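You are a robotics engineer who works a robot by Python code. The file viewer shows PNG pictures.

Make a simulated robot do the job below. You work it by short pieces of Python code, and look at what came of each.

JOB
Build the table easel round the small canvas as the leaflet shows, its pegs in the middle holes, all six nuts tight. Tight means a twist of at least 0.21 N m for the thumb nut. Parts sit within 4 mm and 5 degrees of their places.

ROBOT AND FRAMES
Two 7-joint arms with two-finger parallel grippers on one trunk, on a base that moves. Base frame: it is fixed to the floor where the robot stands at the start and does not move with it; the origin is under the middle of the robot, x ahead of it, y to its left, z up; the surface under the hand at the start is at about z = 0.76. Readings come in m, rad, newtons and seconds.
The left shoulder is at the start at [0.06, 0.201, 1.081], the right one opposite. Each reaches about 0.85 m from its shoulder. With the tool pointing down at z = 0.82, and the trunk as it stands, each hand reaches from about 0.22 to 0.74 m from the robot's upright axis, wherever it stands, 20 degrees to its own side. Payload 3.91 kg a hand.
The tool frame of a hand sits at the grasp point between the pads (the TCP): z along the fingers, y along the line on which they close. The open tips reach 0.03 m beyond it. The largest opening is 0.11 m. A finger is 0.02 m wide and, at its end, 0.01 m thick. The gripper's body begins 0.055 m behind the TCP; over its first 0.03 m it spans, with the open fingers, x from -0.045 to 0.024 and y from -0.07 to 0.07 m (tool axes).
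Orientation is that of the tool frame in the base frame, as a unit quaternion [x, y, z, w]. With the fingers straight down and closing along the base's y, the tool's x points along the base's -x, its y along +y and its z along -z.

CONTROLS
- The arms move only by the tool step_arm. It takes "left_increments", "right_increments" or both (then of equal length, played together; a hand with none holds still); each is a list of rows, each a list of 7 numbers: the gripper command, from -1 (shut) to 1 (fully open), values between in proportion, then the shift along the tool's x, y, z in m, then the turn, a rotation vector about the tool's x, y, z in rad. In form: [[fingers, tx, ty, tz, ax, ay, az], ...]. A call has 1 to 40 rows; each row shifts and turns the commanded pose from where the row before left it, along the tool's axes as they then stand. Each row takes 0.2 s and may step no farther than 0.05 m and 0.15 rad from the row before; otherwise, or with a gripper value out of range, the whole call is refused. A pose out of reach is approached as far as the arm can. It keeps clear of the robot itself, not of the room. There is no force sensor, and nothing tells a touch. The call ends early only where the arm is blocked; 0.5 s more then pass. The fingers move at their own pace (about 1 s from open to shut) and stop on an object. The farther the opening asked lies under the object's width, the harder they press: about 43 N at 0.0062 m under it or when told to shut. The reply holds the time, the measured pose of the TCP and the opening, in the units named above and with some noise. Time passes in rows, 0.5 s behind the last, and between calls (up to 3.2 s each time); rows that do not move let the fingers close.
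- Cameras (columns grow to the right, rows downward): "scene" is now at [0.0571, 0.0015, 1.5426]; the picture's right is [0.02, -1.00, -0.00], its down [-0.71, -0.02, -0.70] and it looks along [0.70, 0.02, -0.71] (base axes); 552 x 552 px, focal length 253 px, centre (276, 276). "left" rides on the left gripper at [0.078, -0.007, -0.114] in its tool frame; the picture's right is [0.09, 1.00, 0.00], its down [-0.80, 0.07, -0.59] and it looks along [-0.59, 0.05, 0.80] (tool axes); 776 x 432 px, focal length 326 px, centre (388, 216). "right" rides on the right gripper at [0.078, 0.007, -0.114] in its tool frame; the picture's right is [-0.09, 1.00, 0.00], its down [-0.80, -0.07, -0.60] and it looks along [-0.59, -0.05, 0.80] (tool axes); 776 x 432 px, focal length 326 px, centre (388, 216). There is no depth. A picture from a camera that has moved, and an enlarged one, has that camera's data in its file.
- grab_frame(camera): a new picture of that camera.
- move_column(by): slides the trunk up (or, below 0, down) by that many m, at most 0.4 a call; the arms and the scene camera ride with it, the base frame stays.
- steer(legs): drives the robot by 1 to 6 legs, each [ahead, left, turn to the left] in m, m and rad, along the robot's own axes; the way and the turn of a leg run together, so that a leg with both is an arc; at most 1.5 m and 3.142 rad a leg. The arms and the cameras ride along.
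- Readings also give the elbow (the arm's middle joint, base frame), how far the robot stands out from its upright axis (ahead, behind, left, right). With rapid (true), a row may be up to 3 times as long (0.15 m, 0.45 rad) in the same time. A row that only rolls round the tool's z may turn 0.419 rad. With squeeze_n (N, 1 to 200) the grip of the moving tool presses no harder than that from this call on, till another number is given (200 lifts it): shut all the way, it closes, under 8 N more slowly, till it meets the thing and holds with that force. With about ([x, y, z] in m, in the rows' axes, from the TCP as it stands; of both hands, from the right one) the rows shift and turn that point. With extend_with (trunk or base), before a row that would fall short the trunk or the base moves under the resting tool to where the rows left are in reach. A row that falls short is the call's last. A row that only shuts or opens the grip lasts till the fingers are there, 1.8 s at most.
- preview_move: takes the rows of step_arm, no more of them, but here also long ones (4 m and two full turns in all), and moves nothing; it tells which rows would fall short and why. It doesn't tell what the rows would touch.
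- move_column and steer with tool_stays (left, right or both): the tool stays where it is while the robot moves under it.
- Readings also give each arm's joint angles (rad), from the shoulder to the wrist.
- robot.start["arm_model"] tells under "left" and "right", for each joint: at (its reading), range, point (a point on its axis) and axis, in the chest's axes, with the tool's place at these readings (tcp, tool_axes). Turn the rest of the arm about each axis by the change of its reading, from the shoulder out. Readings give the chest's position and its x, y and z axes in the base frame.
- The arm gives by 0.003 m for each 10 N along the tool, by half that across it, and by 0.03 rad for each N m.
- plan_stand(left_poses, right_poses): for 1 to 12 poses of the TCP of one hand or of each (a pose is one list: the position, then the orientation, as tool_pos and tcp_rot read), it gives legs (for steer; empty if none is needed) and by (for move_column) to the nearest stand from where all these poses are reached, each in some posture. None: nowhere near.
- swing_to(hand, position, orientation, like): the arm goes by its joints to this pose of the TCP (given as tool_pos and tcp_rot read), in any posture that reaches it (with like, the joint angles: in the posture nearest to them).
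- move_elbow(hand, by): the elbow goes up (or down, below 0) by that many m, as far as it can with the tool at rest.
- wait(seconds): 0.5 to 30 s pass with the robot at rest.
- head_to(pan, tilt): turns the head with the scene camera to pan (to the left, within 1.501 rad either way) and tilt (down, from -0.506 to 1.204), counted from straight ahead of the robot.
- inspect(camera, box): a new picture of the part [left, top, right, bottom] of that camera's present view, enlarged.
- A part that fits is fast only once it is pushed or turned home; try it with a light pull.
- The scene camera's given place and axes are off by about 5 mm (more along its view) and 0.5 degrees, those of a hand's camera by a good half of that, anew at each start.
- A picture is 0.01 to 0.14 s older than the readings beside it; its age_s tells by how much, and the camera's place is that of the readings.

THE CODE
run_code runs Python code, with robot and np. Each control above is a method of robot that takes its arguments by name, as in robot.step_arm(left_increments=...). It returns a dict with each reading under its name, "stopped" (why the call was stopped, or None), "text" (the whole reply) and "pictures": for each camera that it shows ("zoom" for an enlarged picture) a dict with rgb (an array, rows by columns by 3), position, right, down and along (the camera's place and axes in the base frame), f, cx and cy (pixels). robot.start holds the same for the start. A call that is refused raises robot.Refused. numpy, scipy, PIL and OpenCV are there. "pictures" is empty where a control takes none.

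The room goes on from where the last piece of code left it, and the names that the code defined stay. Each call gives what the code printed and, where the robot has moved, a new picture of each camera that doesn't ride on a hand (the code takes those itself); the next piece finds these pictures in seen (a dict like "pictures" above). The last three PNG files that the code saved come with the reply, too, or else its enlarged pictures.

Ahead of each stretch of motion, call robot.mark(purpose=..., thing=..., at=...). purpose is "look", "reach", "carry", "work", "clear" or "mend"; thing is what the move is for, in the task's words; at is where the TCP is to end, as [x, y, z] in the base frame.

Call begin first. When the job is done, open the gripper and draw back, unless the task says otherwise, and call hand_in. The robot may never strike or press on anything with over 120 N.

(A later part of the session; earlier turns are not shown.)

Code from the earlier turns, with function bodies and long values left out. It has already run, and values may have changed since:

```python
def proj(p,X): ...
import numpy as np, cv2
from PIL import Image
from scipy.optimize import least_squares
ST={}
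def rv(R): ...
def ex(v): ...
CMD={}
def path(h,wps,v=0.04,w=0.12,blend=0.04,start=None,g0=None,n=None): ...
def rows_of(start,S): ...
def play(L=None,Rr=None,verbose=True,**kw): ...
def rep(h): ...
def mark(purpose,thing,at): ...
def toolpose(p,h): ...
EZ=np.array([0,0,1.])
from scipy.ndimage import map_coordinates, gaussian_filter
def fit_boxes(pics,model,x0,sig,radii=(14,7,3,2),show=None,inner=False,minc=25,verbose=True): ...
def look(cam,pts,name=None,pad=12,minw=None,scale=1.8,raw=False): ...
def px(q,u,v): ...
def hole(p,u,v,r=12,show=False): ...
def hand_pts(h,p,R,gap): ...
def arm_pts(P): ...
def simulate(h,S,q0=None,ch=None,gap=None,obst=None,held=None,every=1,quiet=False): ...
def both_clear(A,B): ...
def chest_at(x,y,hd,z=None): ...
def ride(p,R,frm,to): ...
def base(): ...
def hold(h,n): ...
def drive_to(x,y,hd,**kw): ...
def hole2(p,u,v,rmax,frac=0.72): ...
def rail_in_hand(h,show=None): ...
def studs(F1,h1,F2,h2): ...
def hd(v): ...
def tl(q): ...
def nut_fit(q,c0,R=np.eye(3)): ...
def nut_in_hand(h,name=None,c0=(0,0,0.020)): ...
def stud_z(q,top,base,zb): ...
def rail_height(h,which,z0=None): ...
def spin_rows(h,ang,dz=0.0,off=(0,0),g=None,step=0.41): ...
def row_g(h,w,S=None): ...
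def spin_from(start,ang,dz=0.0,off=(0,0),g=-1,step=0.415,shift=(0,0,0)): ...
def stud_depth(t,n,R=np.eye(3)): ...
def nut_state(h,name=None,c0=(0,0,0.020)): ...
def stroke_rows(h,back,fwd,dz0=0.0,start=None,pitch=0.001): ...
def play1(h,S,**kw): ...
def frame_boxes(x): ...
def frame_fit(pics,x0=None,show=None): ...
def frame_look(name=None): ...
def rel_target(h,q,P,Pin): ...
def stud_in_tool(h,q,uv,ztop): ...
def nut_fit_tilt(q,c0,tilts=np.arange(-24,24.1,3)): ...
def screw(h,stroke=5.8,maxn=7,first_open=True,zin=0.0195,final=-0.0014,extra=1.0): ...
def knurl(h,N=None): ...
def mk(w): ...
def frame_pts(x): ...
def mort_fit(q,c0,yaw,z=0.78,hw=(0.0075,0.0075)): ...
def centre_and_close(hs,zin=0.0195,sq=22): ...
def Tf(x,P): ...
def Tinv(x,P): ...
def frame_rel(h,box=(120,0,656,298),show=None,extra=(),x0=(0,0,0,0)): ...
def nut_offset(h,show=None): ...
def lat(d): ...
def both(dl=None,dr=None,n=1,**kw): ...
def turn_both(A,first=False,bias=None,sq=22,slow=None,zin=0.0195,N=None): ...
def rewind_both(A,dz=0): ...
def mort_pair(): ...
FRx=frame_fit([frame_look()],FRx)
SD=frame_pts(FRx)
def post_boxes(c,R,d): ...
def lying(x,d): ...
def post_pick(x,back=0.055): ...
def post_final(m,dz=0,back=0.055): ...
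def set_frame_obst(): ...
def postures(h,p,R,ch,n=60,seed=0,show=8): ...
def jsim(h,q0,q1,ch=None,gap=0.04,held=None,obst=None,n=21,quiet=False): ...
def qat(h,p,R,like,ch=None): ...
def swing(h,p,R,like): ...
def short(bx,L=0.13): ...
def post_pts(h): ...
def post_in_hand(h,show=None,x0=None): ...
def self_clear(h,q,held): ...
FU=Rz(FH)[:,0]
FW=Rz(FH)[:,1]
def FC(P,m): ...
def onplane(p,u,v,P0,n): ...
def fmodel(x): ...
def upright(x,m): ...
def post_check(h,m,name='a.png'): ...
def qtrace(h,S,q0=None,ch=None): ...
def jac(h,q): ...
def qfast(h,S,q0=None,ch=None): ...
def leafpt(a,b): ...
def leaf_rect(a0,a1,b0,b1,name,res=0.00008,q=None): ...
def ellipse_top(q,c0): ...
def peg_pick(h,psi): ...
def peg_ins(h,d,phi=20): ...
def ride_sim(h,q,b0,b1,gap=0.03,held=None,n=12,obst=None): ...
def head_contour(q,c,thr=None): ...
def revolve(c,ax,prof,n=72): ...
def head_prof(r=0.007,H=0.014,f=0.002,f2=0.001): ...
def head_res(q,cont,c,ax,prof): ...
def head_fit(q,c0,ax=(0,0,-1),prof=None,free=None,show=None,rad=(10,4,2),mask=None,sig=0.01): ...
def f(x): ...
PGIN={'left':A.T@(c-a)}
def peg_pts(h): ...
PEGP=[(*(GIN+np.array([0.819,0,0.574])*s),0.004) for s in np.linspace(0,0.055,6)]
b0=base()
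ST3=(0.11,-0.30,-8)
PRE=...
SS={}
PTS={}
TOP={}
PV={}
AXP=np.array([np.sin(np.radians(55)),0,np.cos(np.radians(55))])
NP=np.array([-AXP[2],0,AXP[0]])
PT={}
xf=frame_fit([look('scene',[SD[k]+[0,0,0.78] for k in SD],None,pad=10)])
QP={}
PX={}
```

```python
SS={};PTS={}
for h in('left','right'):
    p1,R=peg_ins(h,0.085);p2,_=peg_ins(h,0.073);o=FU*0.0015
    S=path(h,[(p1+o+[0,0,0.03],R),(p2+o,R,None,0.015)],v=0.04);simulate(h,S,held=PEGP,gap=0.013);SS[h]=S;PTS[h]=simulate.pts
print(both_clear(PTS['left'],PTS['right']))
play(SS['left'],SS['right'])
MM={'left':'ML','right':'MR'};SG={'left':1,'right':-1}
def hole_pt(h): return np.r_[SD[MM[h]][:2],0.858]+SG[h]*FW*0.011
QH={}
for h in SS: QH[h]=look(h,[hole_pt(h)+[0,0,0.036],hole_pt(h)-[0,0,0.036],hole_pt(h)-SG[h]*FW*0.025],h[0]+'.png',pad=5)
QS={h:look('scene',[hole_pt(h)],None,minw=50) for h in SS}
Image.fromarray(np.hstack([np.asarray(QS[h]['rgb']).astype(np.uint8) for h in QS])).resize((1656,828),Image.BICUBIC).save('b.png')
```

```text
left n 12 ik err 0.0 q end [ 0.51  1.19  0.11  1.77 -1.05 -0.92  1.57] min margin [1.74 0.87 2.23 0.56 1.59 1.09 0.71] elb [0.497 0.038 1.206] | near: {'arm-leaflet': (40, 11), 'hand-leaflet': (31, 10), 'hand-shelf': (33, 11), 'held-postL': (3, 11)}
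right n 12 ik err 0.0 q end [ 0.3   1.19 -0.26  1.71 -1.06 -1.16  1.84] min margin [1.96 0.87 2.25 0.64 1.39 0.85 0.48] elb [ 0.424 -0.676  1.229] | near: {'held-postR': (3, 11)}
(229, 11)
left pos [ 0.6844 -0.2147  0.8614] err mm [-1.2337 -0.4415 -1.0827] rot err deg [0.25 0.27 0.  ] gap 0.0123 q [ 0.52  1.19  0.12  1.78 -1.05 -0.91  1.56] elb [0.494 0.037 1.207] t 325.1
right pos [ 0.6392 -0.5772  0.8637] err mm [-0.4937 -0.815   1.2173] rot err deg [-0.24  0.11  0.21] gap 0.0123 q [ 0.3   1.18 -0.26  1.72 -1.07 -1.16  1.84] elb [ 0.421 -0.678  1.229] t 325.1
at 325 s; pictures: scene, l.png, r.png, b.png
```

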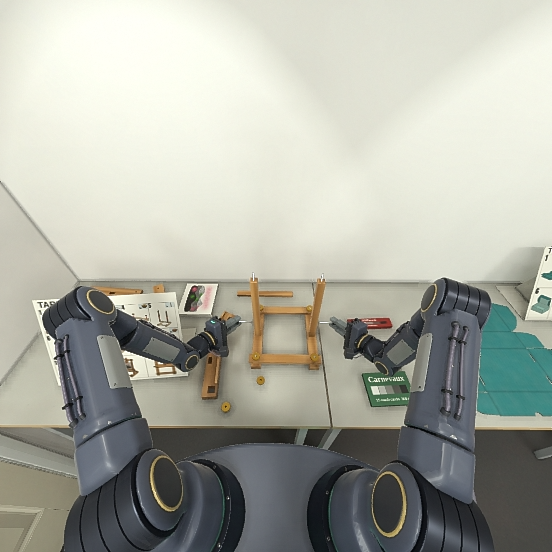

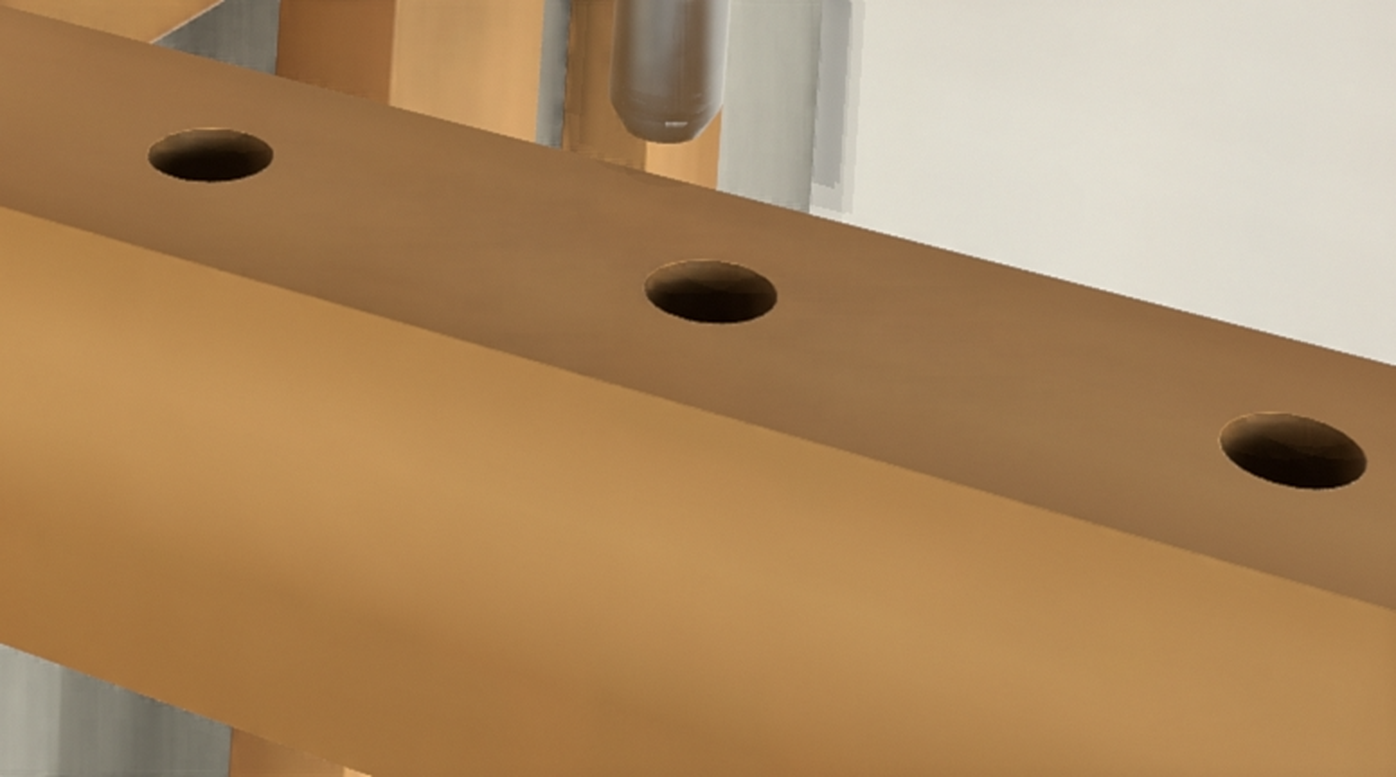

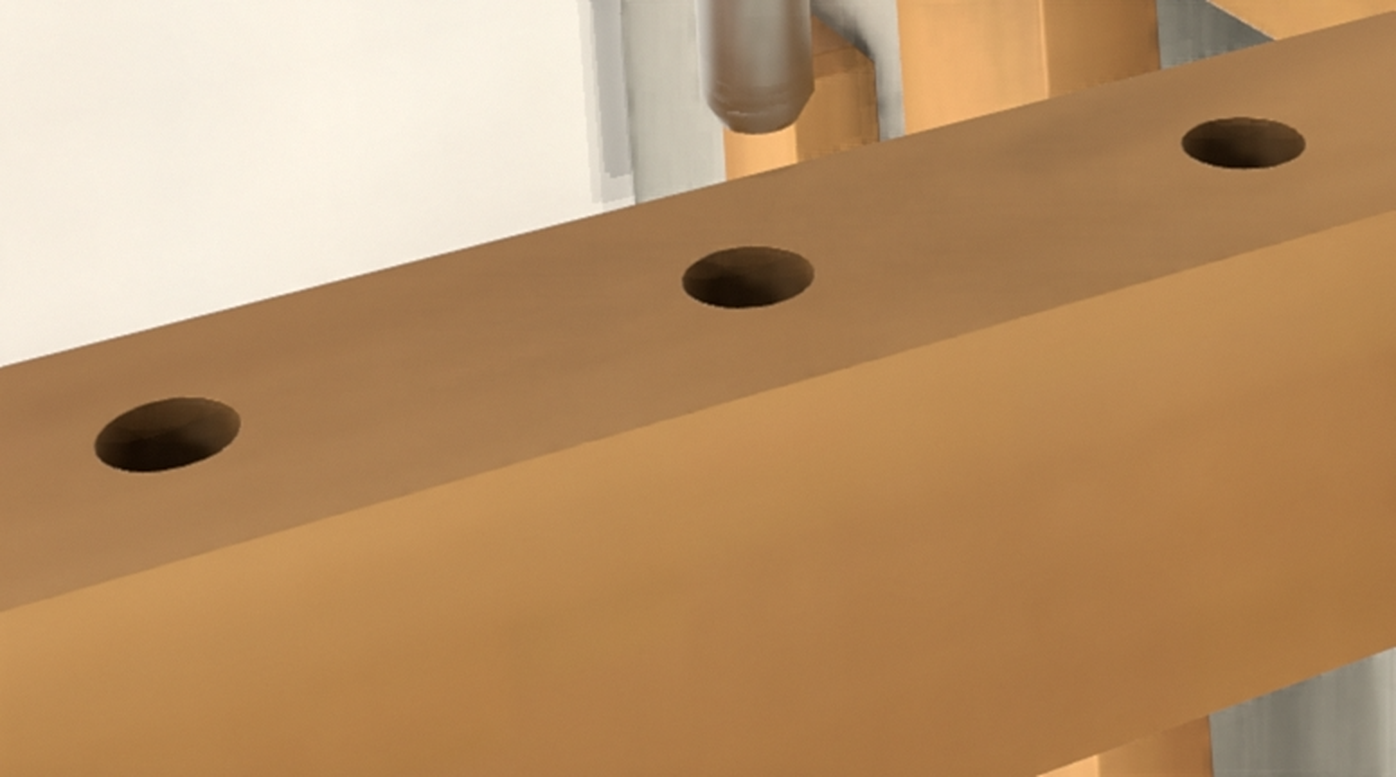

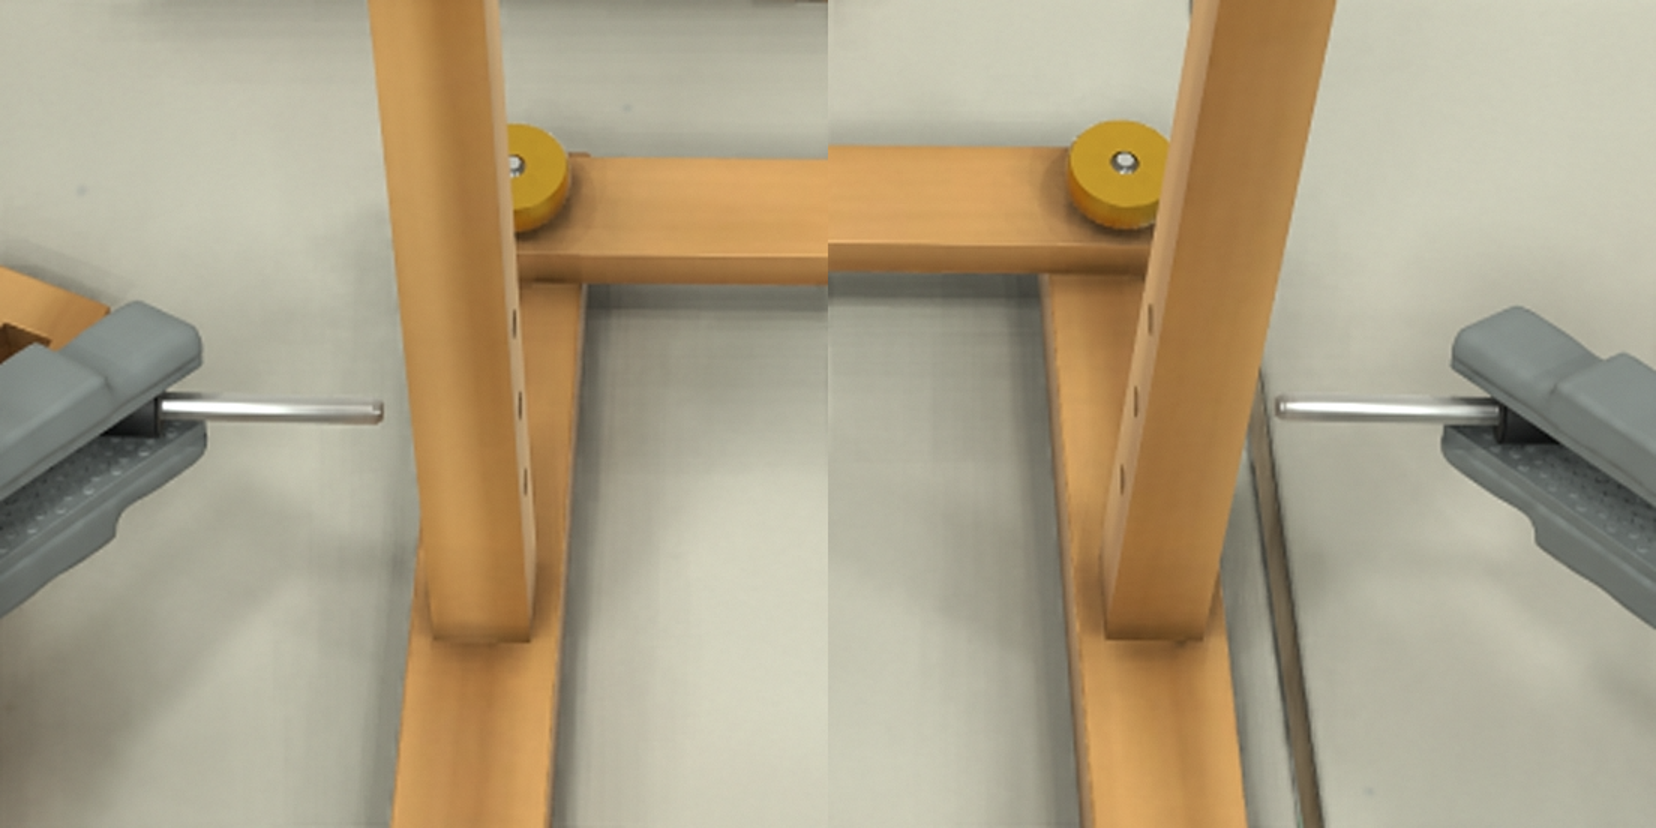

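```python
def holes_fit(h,q,guess=None):
    """middle hole's centre (told frame of q) from the holes 30 mm apart"""
    P0=hole_pt(h) if guess is None else guess;obs=[]
    for dz in(-0.03,0,0.03):
        uv=proj(q,P0+[0,0,dz]);a=np.asarray(q['rgb']).astype(np.float32)[...,0];H_,W_=a.shape
        k=np.exp(-((np.arange(W_)[None]-uv[0])**2+(np.arange(H_)[:,None]-uv[1])**2)/(2*70**2));s=gaussian_filter(a,6)+60*(1-k);j=np.unravel_index(np.argmin(s),s.shape)
        try: obs.append((dz,hole(q,j[1],j[0],r=62)))
        except Exception as e: pass
    def f(x): return np.r_[np.concatenate([proj(q,x[:3]+dz*(EZ+x[3]*FU+x[4]*FW))-np.array(uv) for dz,uv in obs]),x[3:]/0.004*0.3]
    s=least_squares(f,np.r_[P0,0,0],x_scale=0.001);return s.x[:3],s.fun,np.degrees(s.x[3:])
def peg_off(h,q=None,guess=None):
    q=q or look(h,[hole_pt(h)+[0,0,0.036],hole_pt(h)-[0,0,0.036],hole_pt(h)-SG[h]*FW*0.025],h[0]+'.png',pad=5)
    c,r,t=holes_fit(h,q,guess);a,A=toolpose(q['raw'],h);tip=a+A@PT[h];d=tip-c;ax=A@(PT[h]-PGIN[h]);ax/=np.linalg.norm(ax)
    print(h,'hole',FC(c,MM[h]),'res',np.abs(r).max().round(2),'tilt',t.round(2),'| tip-hole u,w,z',(np.array([d@FU,d@FW,d[2]])*1000).round(2),'axis deg u,z',np.degrees([ax@FU,ax[2]]).round(2));return d
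def scene_line(h,q=None):
    """peg's axis against the inner middle hole, across the scene camera's view (mm, + = peg further back/higher)"""
    q=q or look('scene',[hole_pt(h)],None,minw=50);a=np.asarray(q['rgb']).astype(np.float32);P0=np.r_[SD[MM[h]][:2],0.8585]
    n=np.cross(FW,P0-q['position']);n/=np.linalg.norm(n);n*=np.sign(n[2]);s=np.linspace(-0.006,0.006,121)
    def prof(w,ch): uv=proj(q,P0+w*FW*SG[h]+np.outer(s,n));return map_coordinates(ch,[uv[:,1]-.5,uv[:,0]-.5],order=1)
    pr=np.min([prof(w,a[...,0]) for w in np.linspace(-0.0125,-0.0095,13)],0);wt=np.clip(np.percentile(pr,75)-pr-15,0,None);h0=(np.minimum(wt,wt.max()*0.4)@s)/np.minimum(wt,wt.max()*0.4).sum()
    return q,n,s,prof,h0
OFF={h:peg_off(h,QH[h]) for h in QH}
import matplotlib
```

```text
left hole [ 2.74  9.17 80.84] res 0.15 tilt [ 0.07 -0.08] | tip-hole u,w,z [-0.48  7.18 -3.32] axis deg u,z [ 0.04 -0.43]
right hole [  1.87 -10.91  78.03] res 0.09 tilt [ 0.03 -0.07] | tip-hole u,w,z [ 0.09 -7.15 -1.04] axis deg u,z [-0.14 -0.11]
Traceback (most recent call last):
  File "code143", line 23, in <module>
    import matplotlib
ModuleNotFoundError: No module named 'matplotlib'
at 325 s; pictures: none, as the robot has not moved
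```

```python
def scene_strip(name='b.png'):
    ims=[]
    for h in('left','right'):
        q,n,s,prof,h0=scene_line(h);P0=np.r_[SD[MM[h]][:2],0.8585]
        Wv,Sv=np.meshgrid(np.arange(0.07,-0.03,-0.0000625),np.arange(0.008,-0.008,-0.00004));P=P0+Wv[...,None]*FW*SG[h]+(Sv+h0)[...,None]*n
        uv=proj(q,P.reshape(-1,3)).reshape(Wv.shape+(2,)).astype(np.float32);im=cv2.remap(np.asarray(q['rgb']).astype(np.uint8),uv[...,0]-.5,uv[...,1]-.5,cv2.INTER_CUBIC)
        im[200,::6]=(255,0,0);im[125,::12]=(0,0,255);im[275,::12]=(0,0,255);ims.append(im);print(h,'hole at',round(h0*1000,2),'n',np.round([n@FU,n[2]],2))
    Image.fromarray(np.vstack(ims)).save(name);return ims
ims=scene_strip()
```

```text
left hole at 0.36 n [0.83 0.56]
right hole at 0.43 n [0.83 0.56]
at 325 s; pictures: b.png
```

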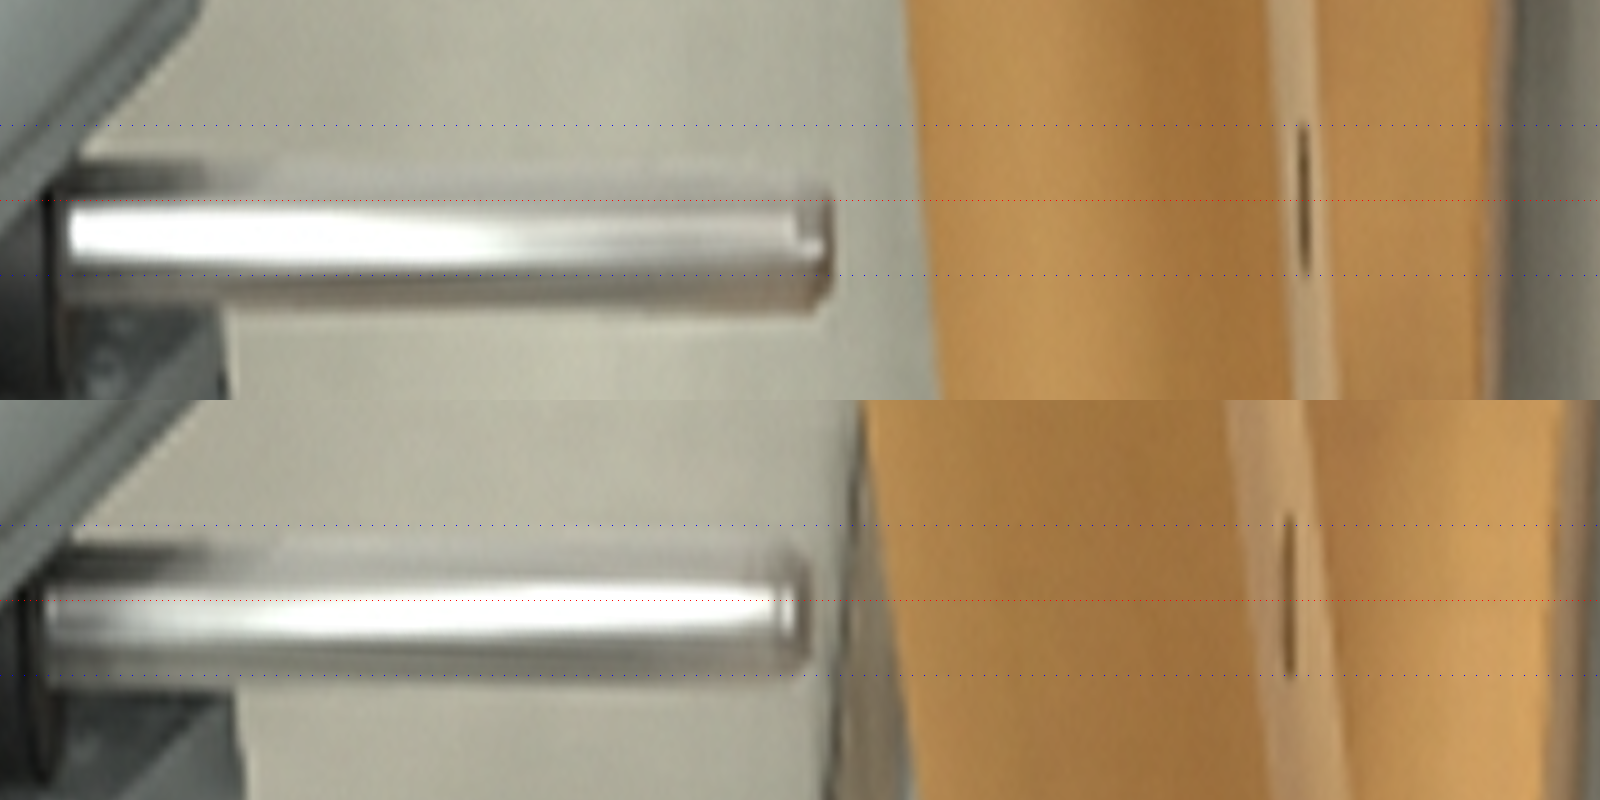

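```python
dL=-0.0002*FU+0.0036*EZ-0.006*FW;dR=-0.0002*FU+0.0011*EZ+0.006*FW
both(dL,dR,n=2)
OFF={h:peg_off(h) for h in('left','right')};ims=scene_strip()
```

```text
left hole [ 3.16  9.76 82.24] res 0.2 tilt [-0.12  0.03] | tip-hole u,w,z [-1.19  1.44 -0.84] axis deg u,z [-0.01 -0.48]
right hole [  3.68 -10.18  79.8 ] res 0.2 tilt [-0.03 -0.13] | tip-hole u,w,z [-0.05 -2.49  0.52] axis deg u,z [-0.06 -0.03]
left hole at 0.43 n [0.83 0.56]
right hole at 0.5 n [0.83 0.56]
at 326 s; pictures: scene, l.png, r.png, b.png
```

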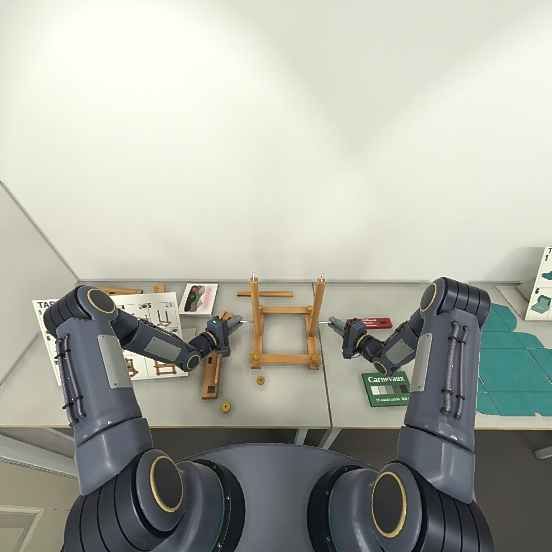

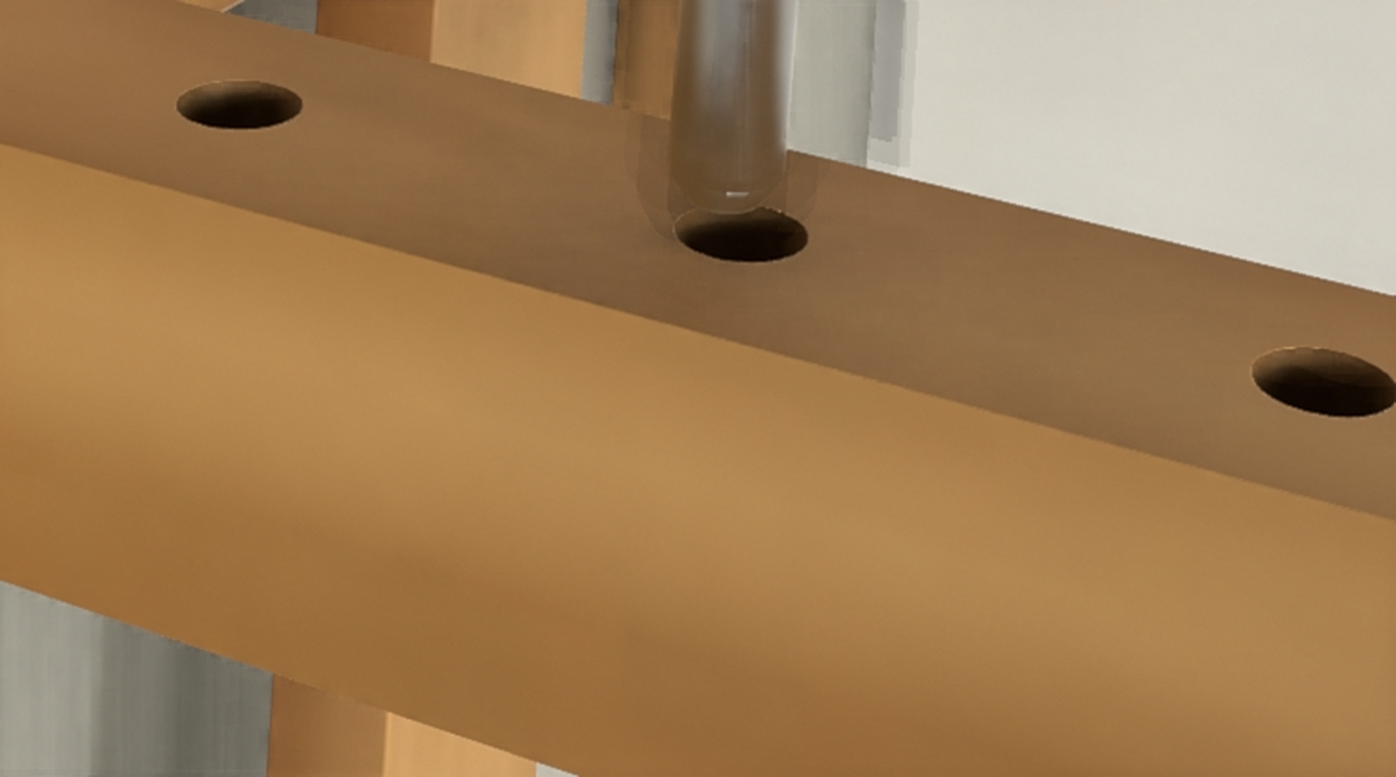

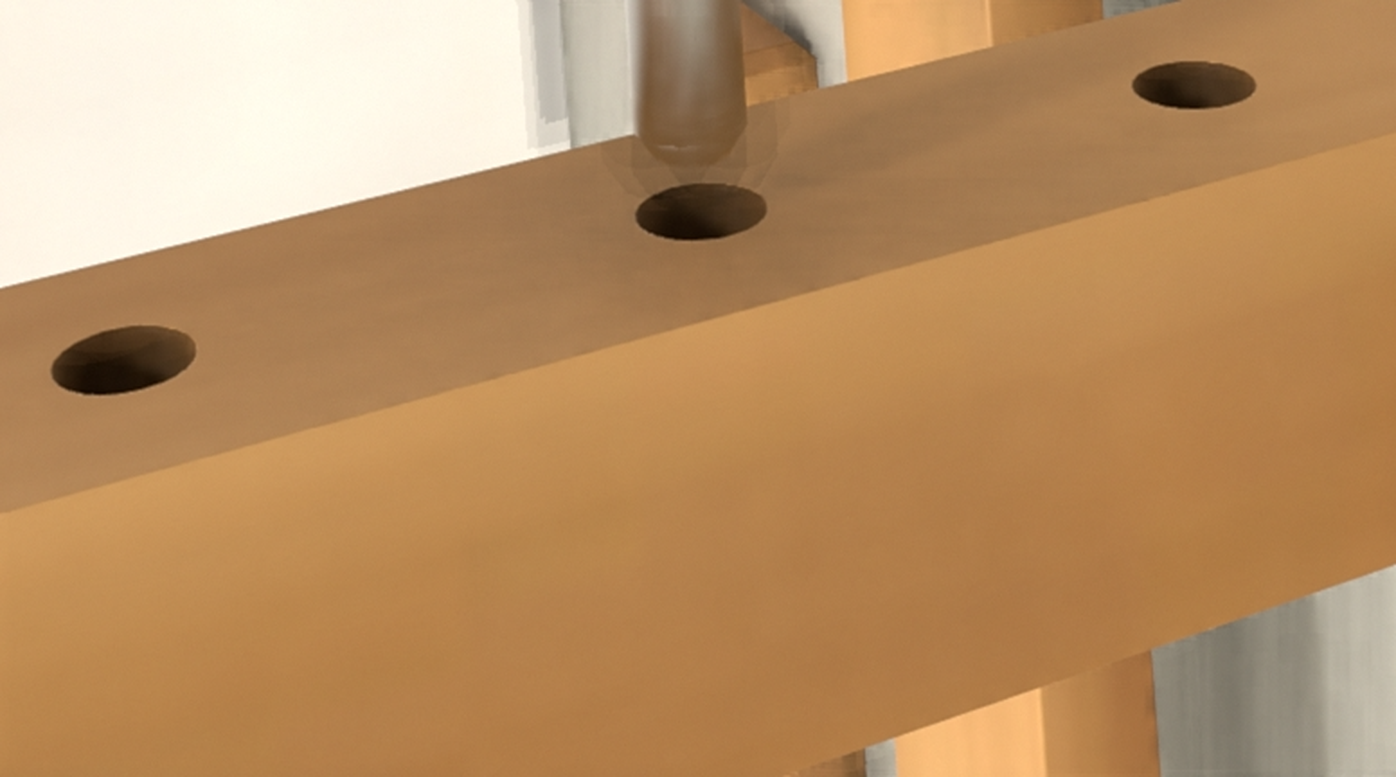

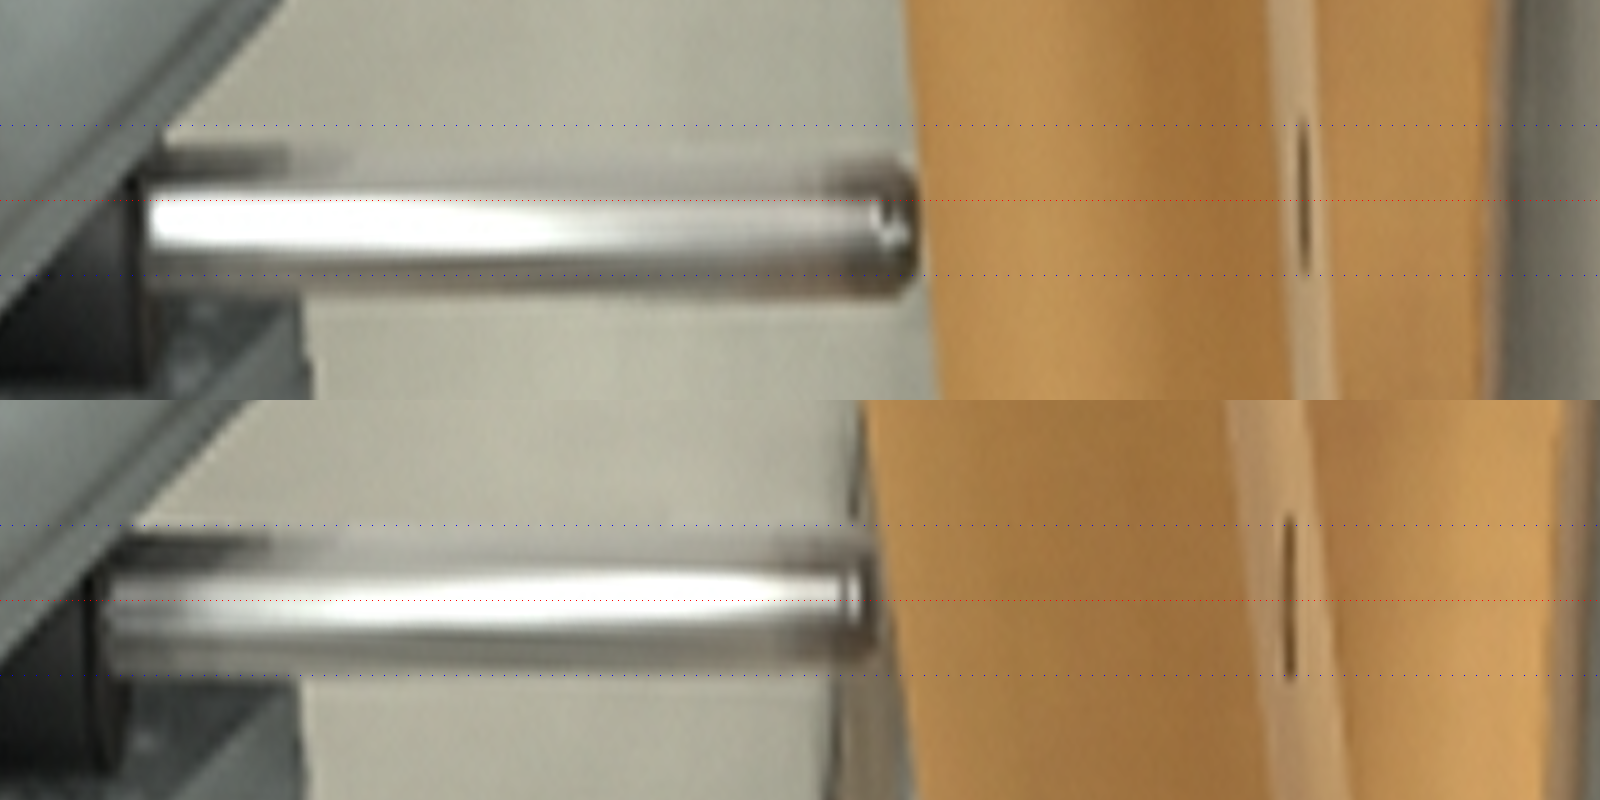

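```python
cor={'left':0.0011*FU+0.00065*EZ,'right':-0.00045*EZ};SS={}
mark('work','pegs',peg_ins('left',0.033)[0])
for h,adv in(('left',0.0055),('right',0.0065)):
    p,R=CMD[h];S=path(h,[(p+cor[h],)],blend=0,n=1);S+=path(h,[(p+cor[h]-SG[h]*FW*adv,)],blend=0,n=3,start=S[-1][:2]);SS[h]=S
play(SS['left'],SS['right'],verbose=False)
OFF={h:peg_off(h) for h in('left','right')};ims=scene_strip()
```

```text
left hole [ 2.17  6.76 81.66] res 1.57 tilt [-1.2  -0.92] | tip-hole u,w,z [ 0.98 -3.25 -0.16] axis deg u,z [-0.05 -0.48]
right hole [ -2.32 -13.07  79.95] res 8.92 tilt [-3.8 -1.5] | tip-hole u,w,z [ 3.78  6.62 -0.9 ] axis deg u,z [-0.17 -0.08]
code143:20: RuntimeWarning: invalid value encountered in scalar divide
  pr=np.min([prof(w,a[...,0]) for w in np.linspace(-0.0125,-0.0095,13)],0);wt=np.clip(np.percentile(pr,75)-pr-15,0,None);h0=(np.minimum(wt,wt.max()*0.4)@s)/np.minimum(wt,wt.max()*0.4).sum()
left hole at nan n [0.83 0.56]
right hole at 0.31 n [0.83 0.56]
at 327 s; pictures: scene, l.png, r.png, b.png
```

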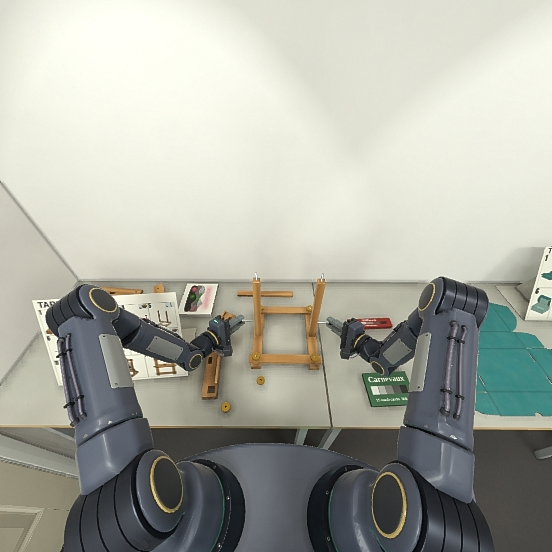

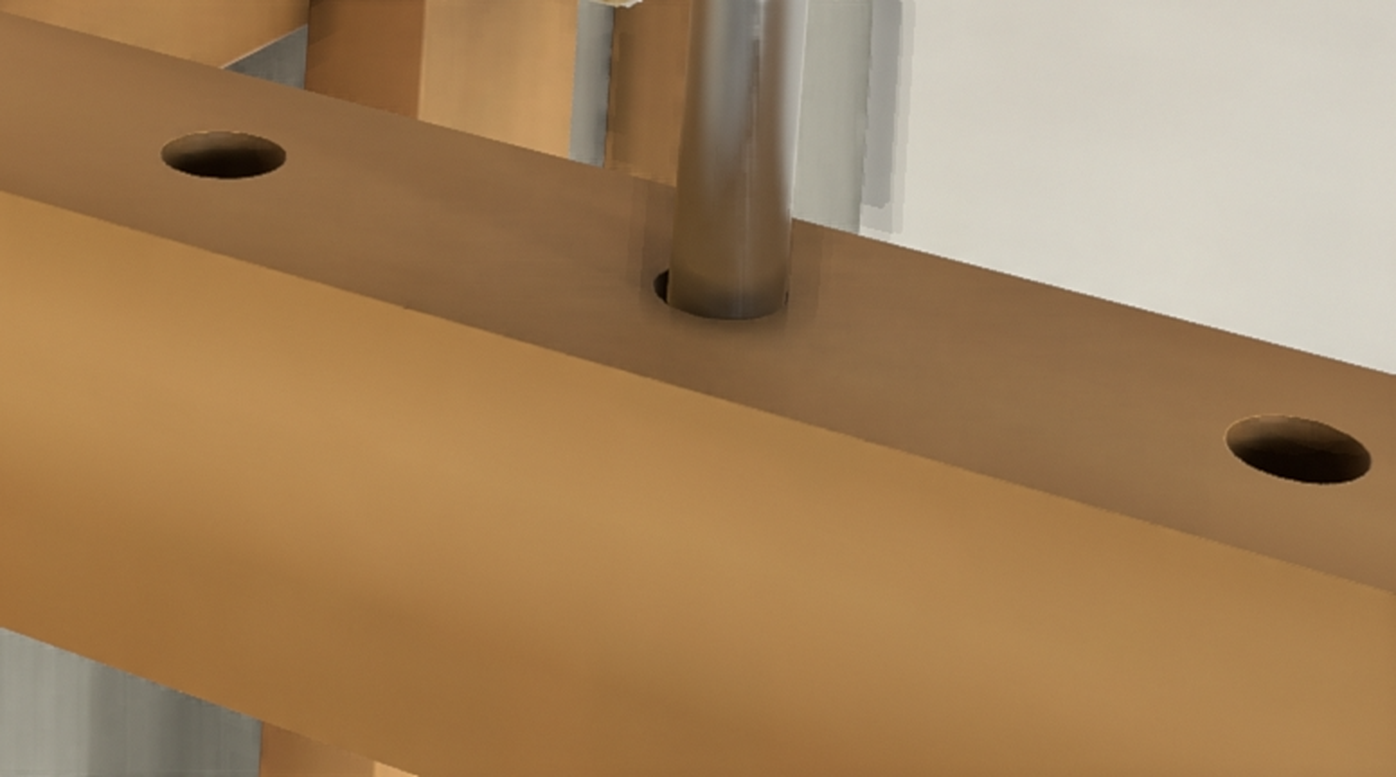

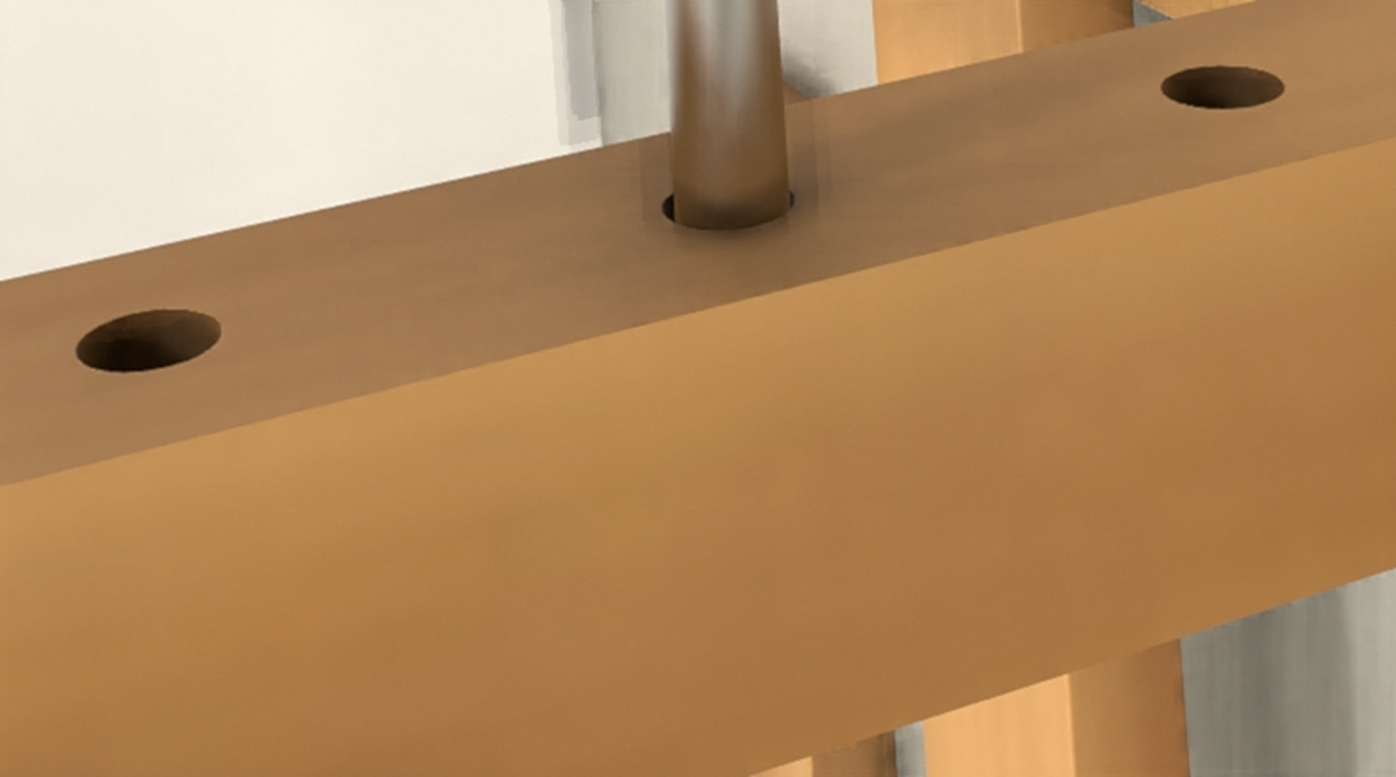

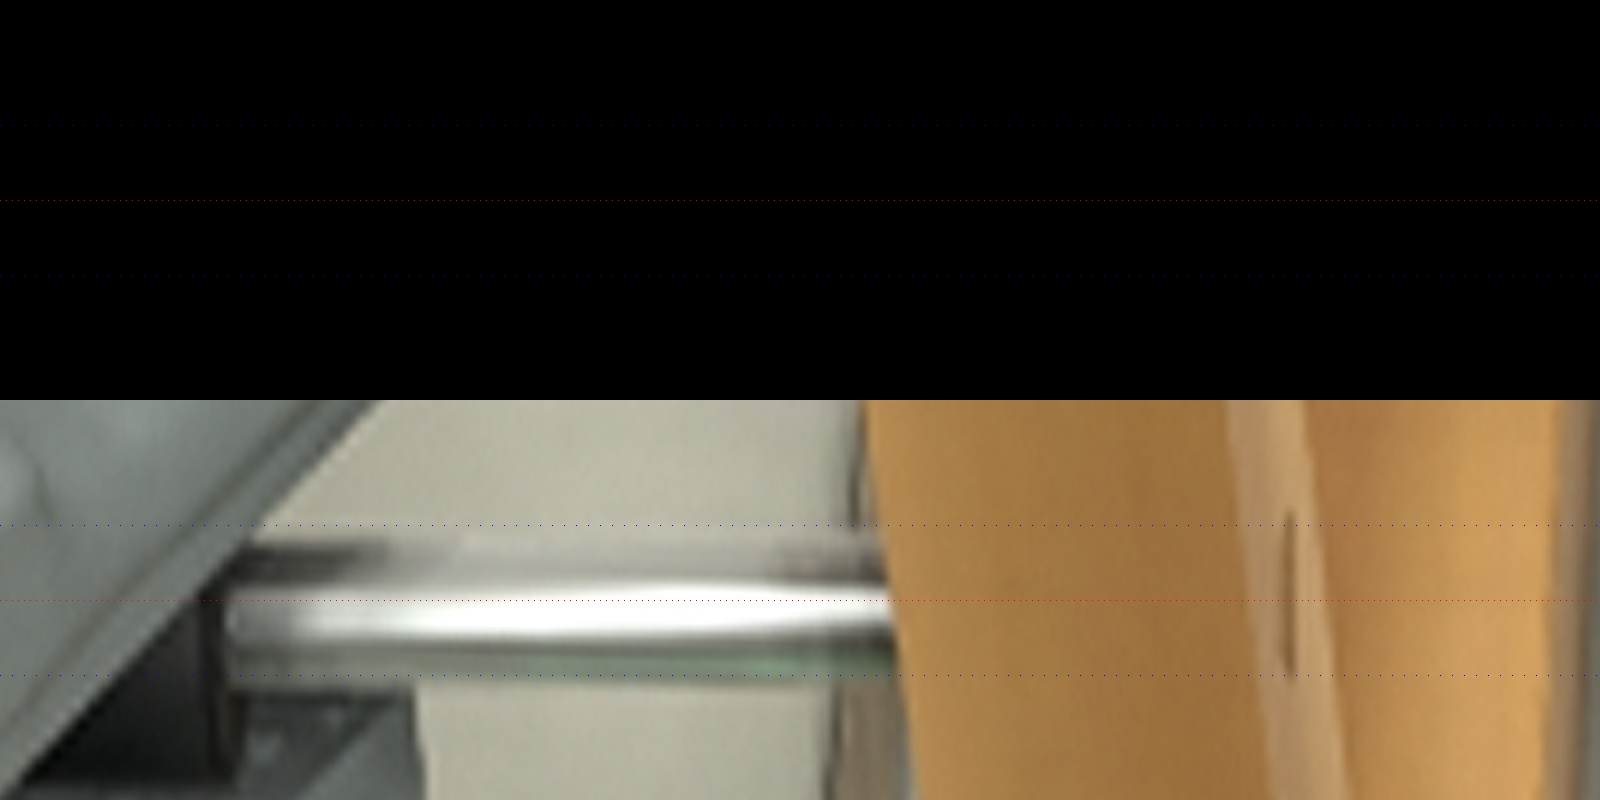

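```python
def posts_fit(show=False):
    out={}
    for m in('ML','MR'):
        q=look('scene',[SD[m]+[0,0,0.76],SD[m]+[0,0,1.11]],None,pad=8)
        x=fit_boxes([q],lambda x:upright(x,m)[:1],[0,0,0,0,0,0],[0.001,0.001,0.0002,1,1,0.5],radii=(20,10,7,3,2),inner=False,verbose=False,show=(m+'.png') if show else None);print(m,'u,w mm',(x[:2]*1000).round(2),'tilt u,w',x[3:5].round(2));out[m]=x
    return out
posts_fit()
def two_holes(h,name=None):
    q=look(h,[hole_pt(h)+[0,0,0.040],hole_pt(h)-[0,0,0.040],hole_pt(h)-SG[h]*FW*0.02,hole_pt(h)+SG[h]*FW*0.02],name,pad=5);obs=[];P0=hole_pt(h)+FU*0.0025+[0,0,0.002]
    for dz in(-0.03,0.03):
        uv=proj(q,P0+[0,0,dz]);a=np.asarray(q['rgb']).astype(np.float32)[...,0];H_,W_=a.shape
        k=np.exp(-((np.arange(W_)[None]-uv[0])**2+(np.arange(H_)[:,None]-uv[1])**2)/(2*50**2));s=gaussian_filter(a,4)+60*(1-k);j=np.unravel_index(np.argmin(s),s.shape)
        obs.append((dz,hole(q,j[1],j[0],r=50)))
    def f(x): return np.concatenate([proj(q,x[:3]+dz*(EZ+x[3]*FW))-np.array(uv) for dz,uv in obs])
    s=least_squares(f,np.r_[P0,0],x_scale=0.001);c=s.x[:3];a,A=toolpose(q['raw'],h);tip=a+A@PT[h];ax=A@(PT[h]-PGIN[h]);ax/=np.linalg.norm(ax);dep=(tip-c)@ax;d=tip-dep*ax-c
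    print(h,'depth',round(dep*1000,2),'peg-hole u,z',np.round([d@FU*1000,d[2]*1000],2),'post tilt w',np.degrees(s.x[3]).round(2),'head gap',round((0.0555-0.007-dep)*1000,1));return dep,d
for h in('left','right'): two_holes(h,h[0]+'.png')
```

```text
ML u,w mm [ 0.05 -0.53] tilt u,w [ 0.16 -1.51]
MR u,w mm [-0.03 -0.42] tilt u,w [ 0.08 -0.03]
left depth 2.61 peg-hole u,z [-0.3  0.2] post tilt w -1.5 head gap 45.9
right depth 4.47 peg-hole u,z [-0.49  0.21] post tilt w -0.05 head gap 44.0
at 327 s; pictures: l.png, r.png
```

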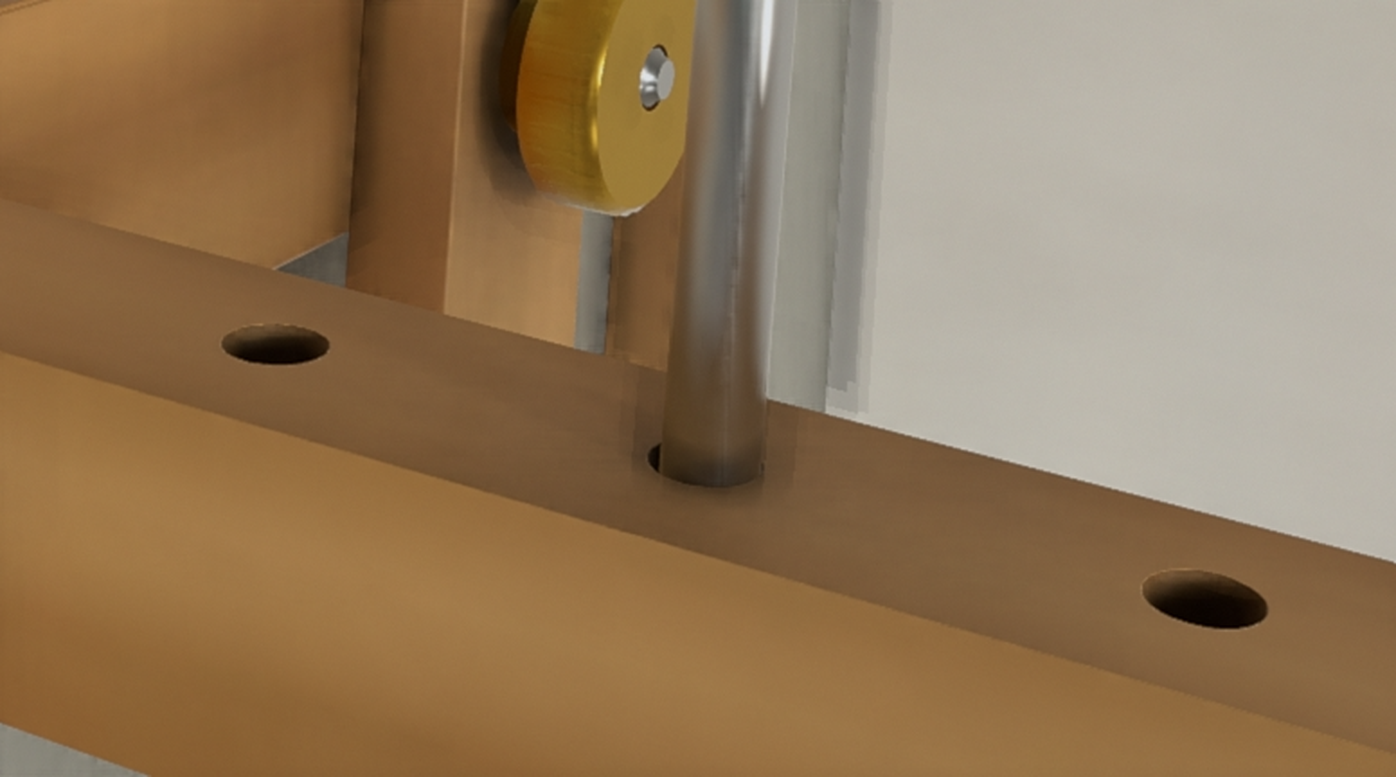

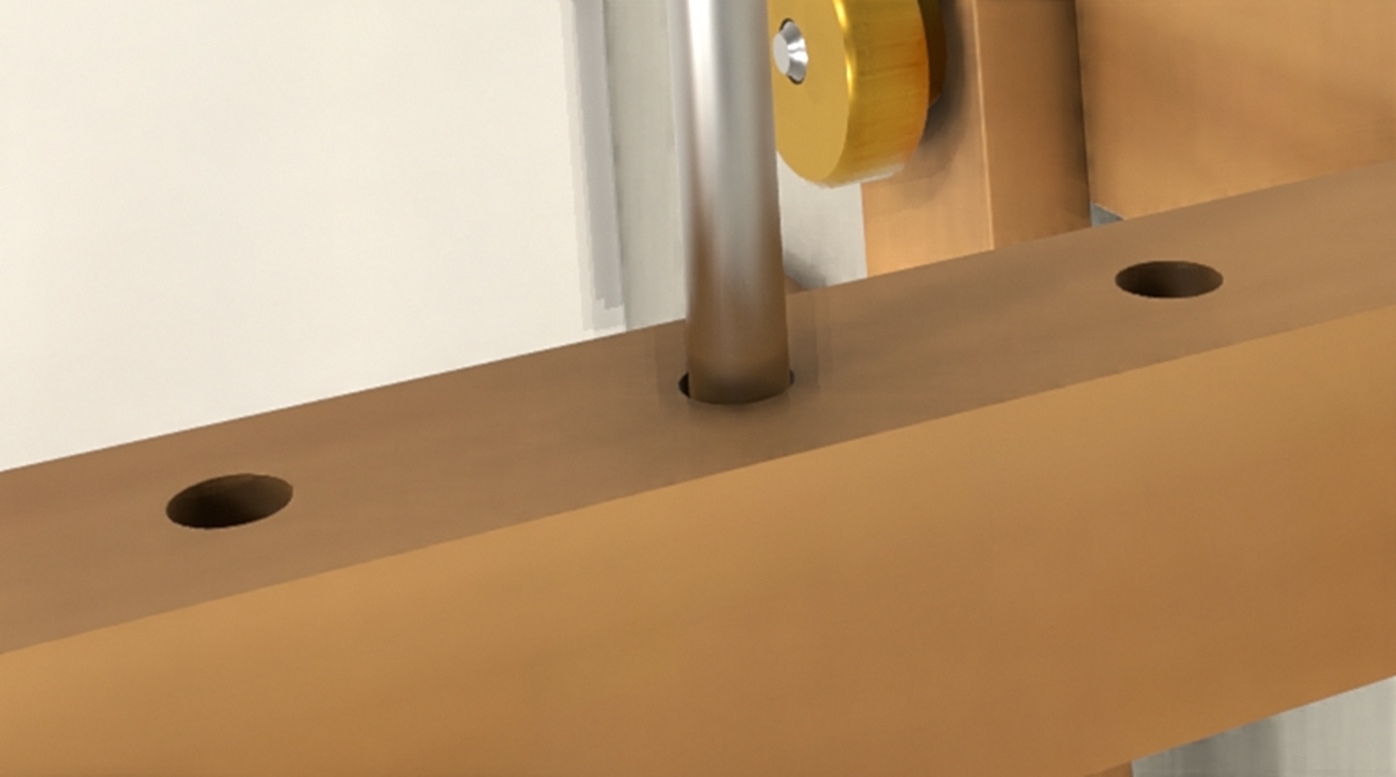

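```python
cor={'left':0.0001*FU-0.0009*EZ,'right':0.0004*FU};SS={}
for h,adv in(('left',0.010),('right',0.010)):
    p,R=CMD[h];S=path(h,[(p+cor[h],)],blend=0,n=1);S+=path(h,[(p+cor[h]-SG[h]*FW*adv,)],blend=0,n=3,start=S[-1][:2]);SS[h]=S
play(SS['left'],SS['right'],verbose=False)
posts_fit()
for h in('left','right'): two_holes(h,h[0]+'.png')
```

```text
ML u,w mm [ 0.05 -0.61] tilt u,w [ 0.19 -0.73]
MR u,w mm [0.05 0.04] tilt u,w [0.22 1.96]
left depth 13.94 peg-hole u,z [-0.55 -0.31] post tilt w -0.79 head gap 34.6
right depth 11.39 peg-hole u,z [-0.  -0.2] post tilt w 1.86 head gap 37.1
at 328 s; pictures: scene, l.png, r.png
```

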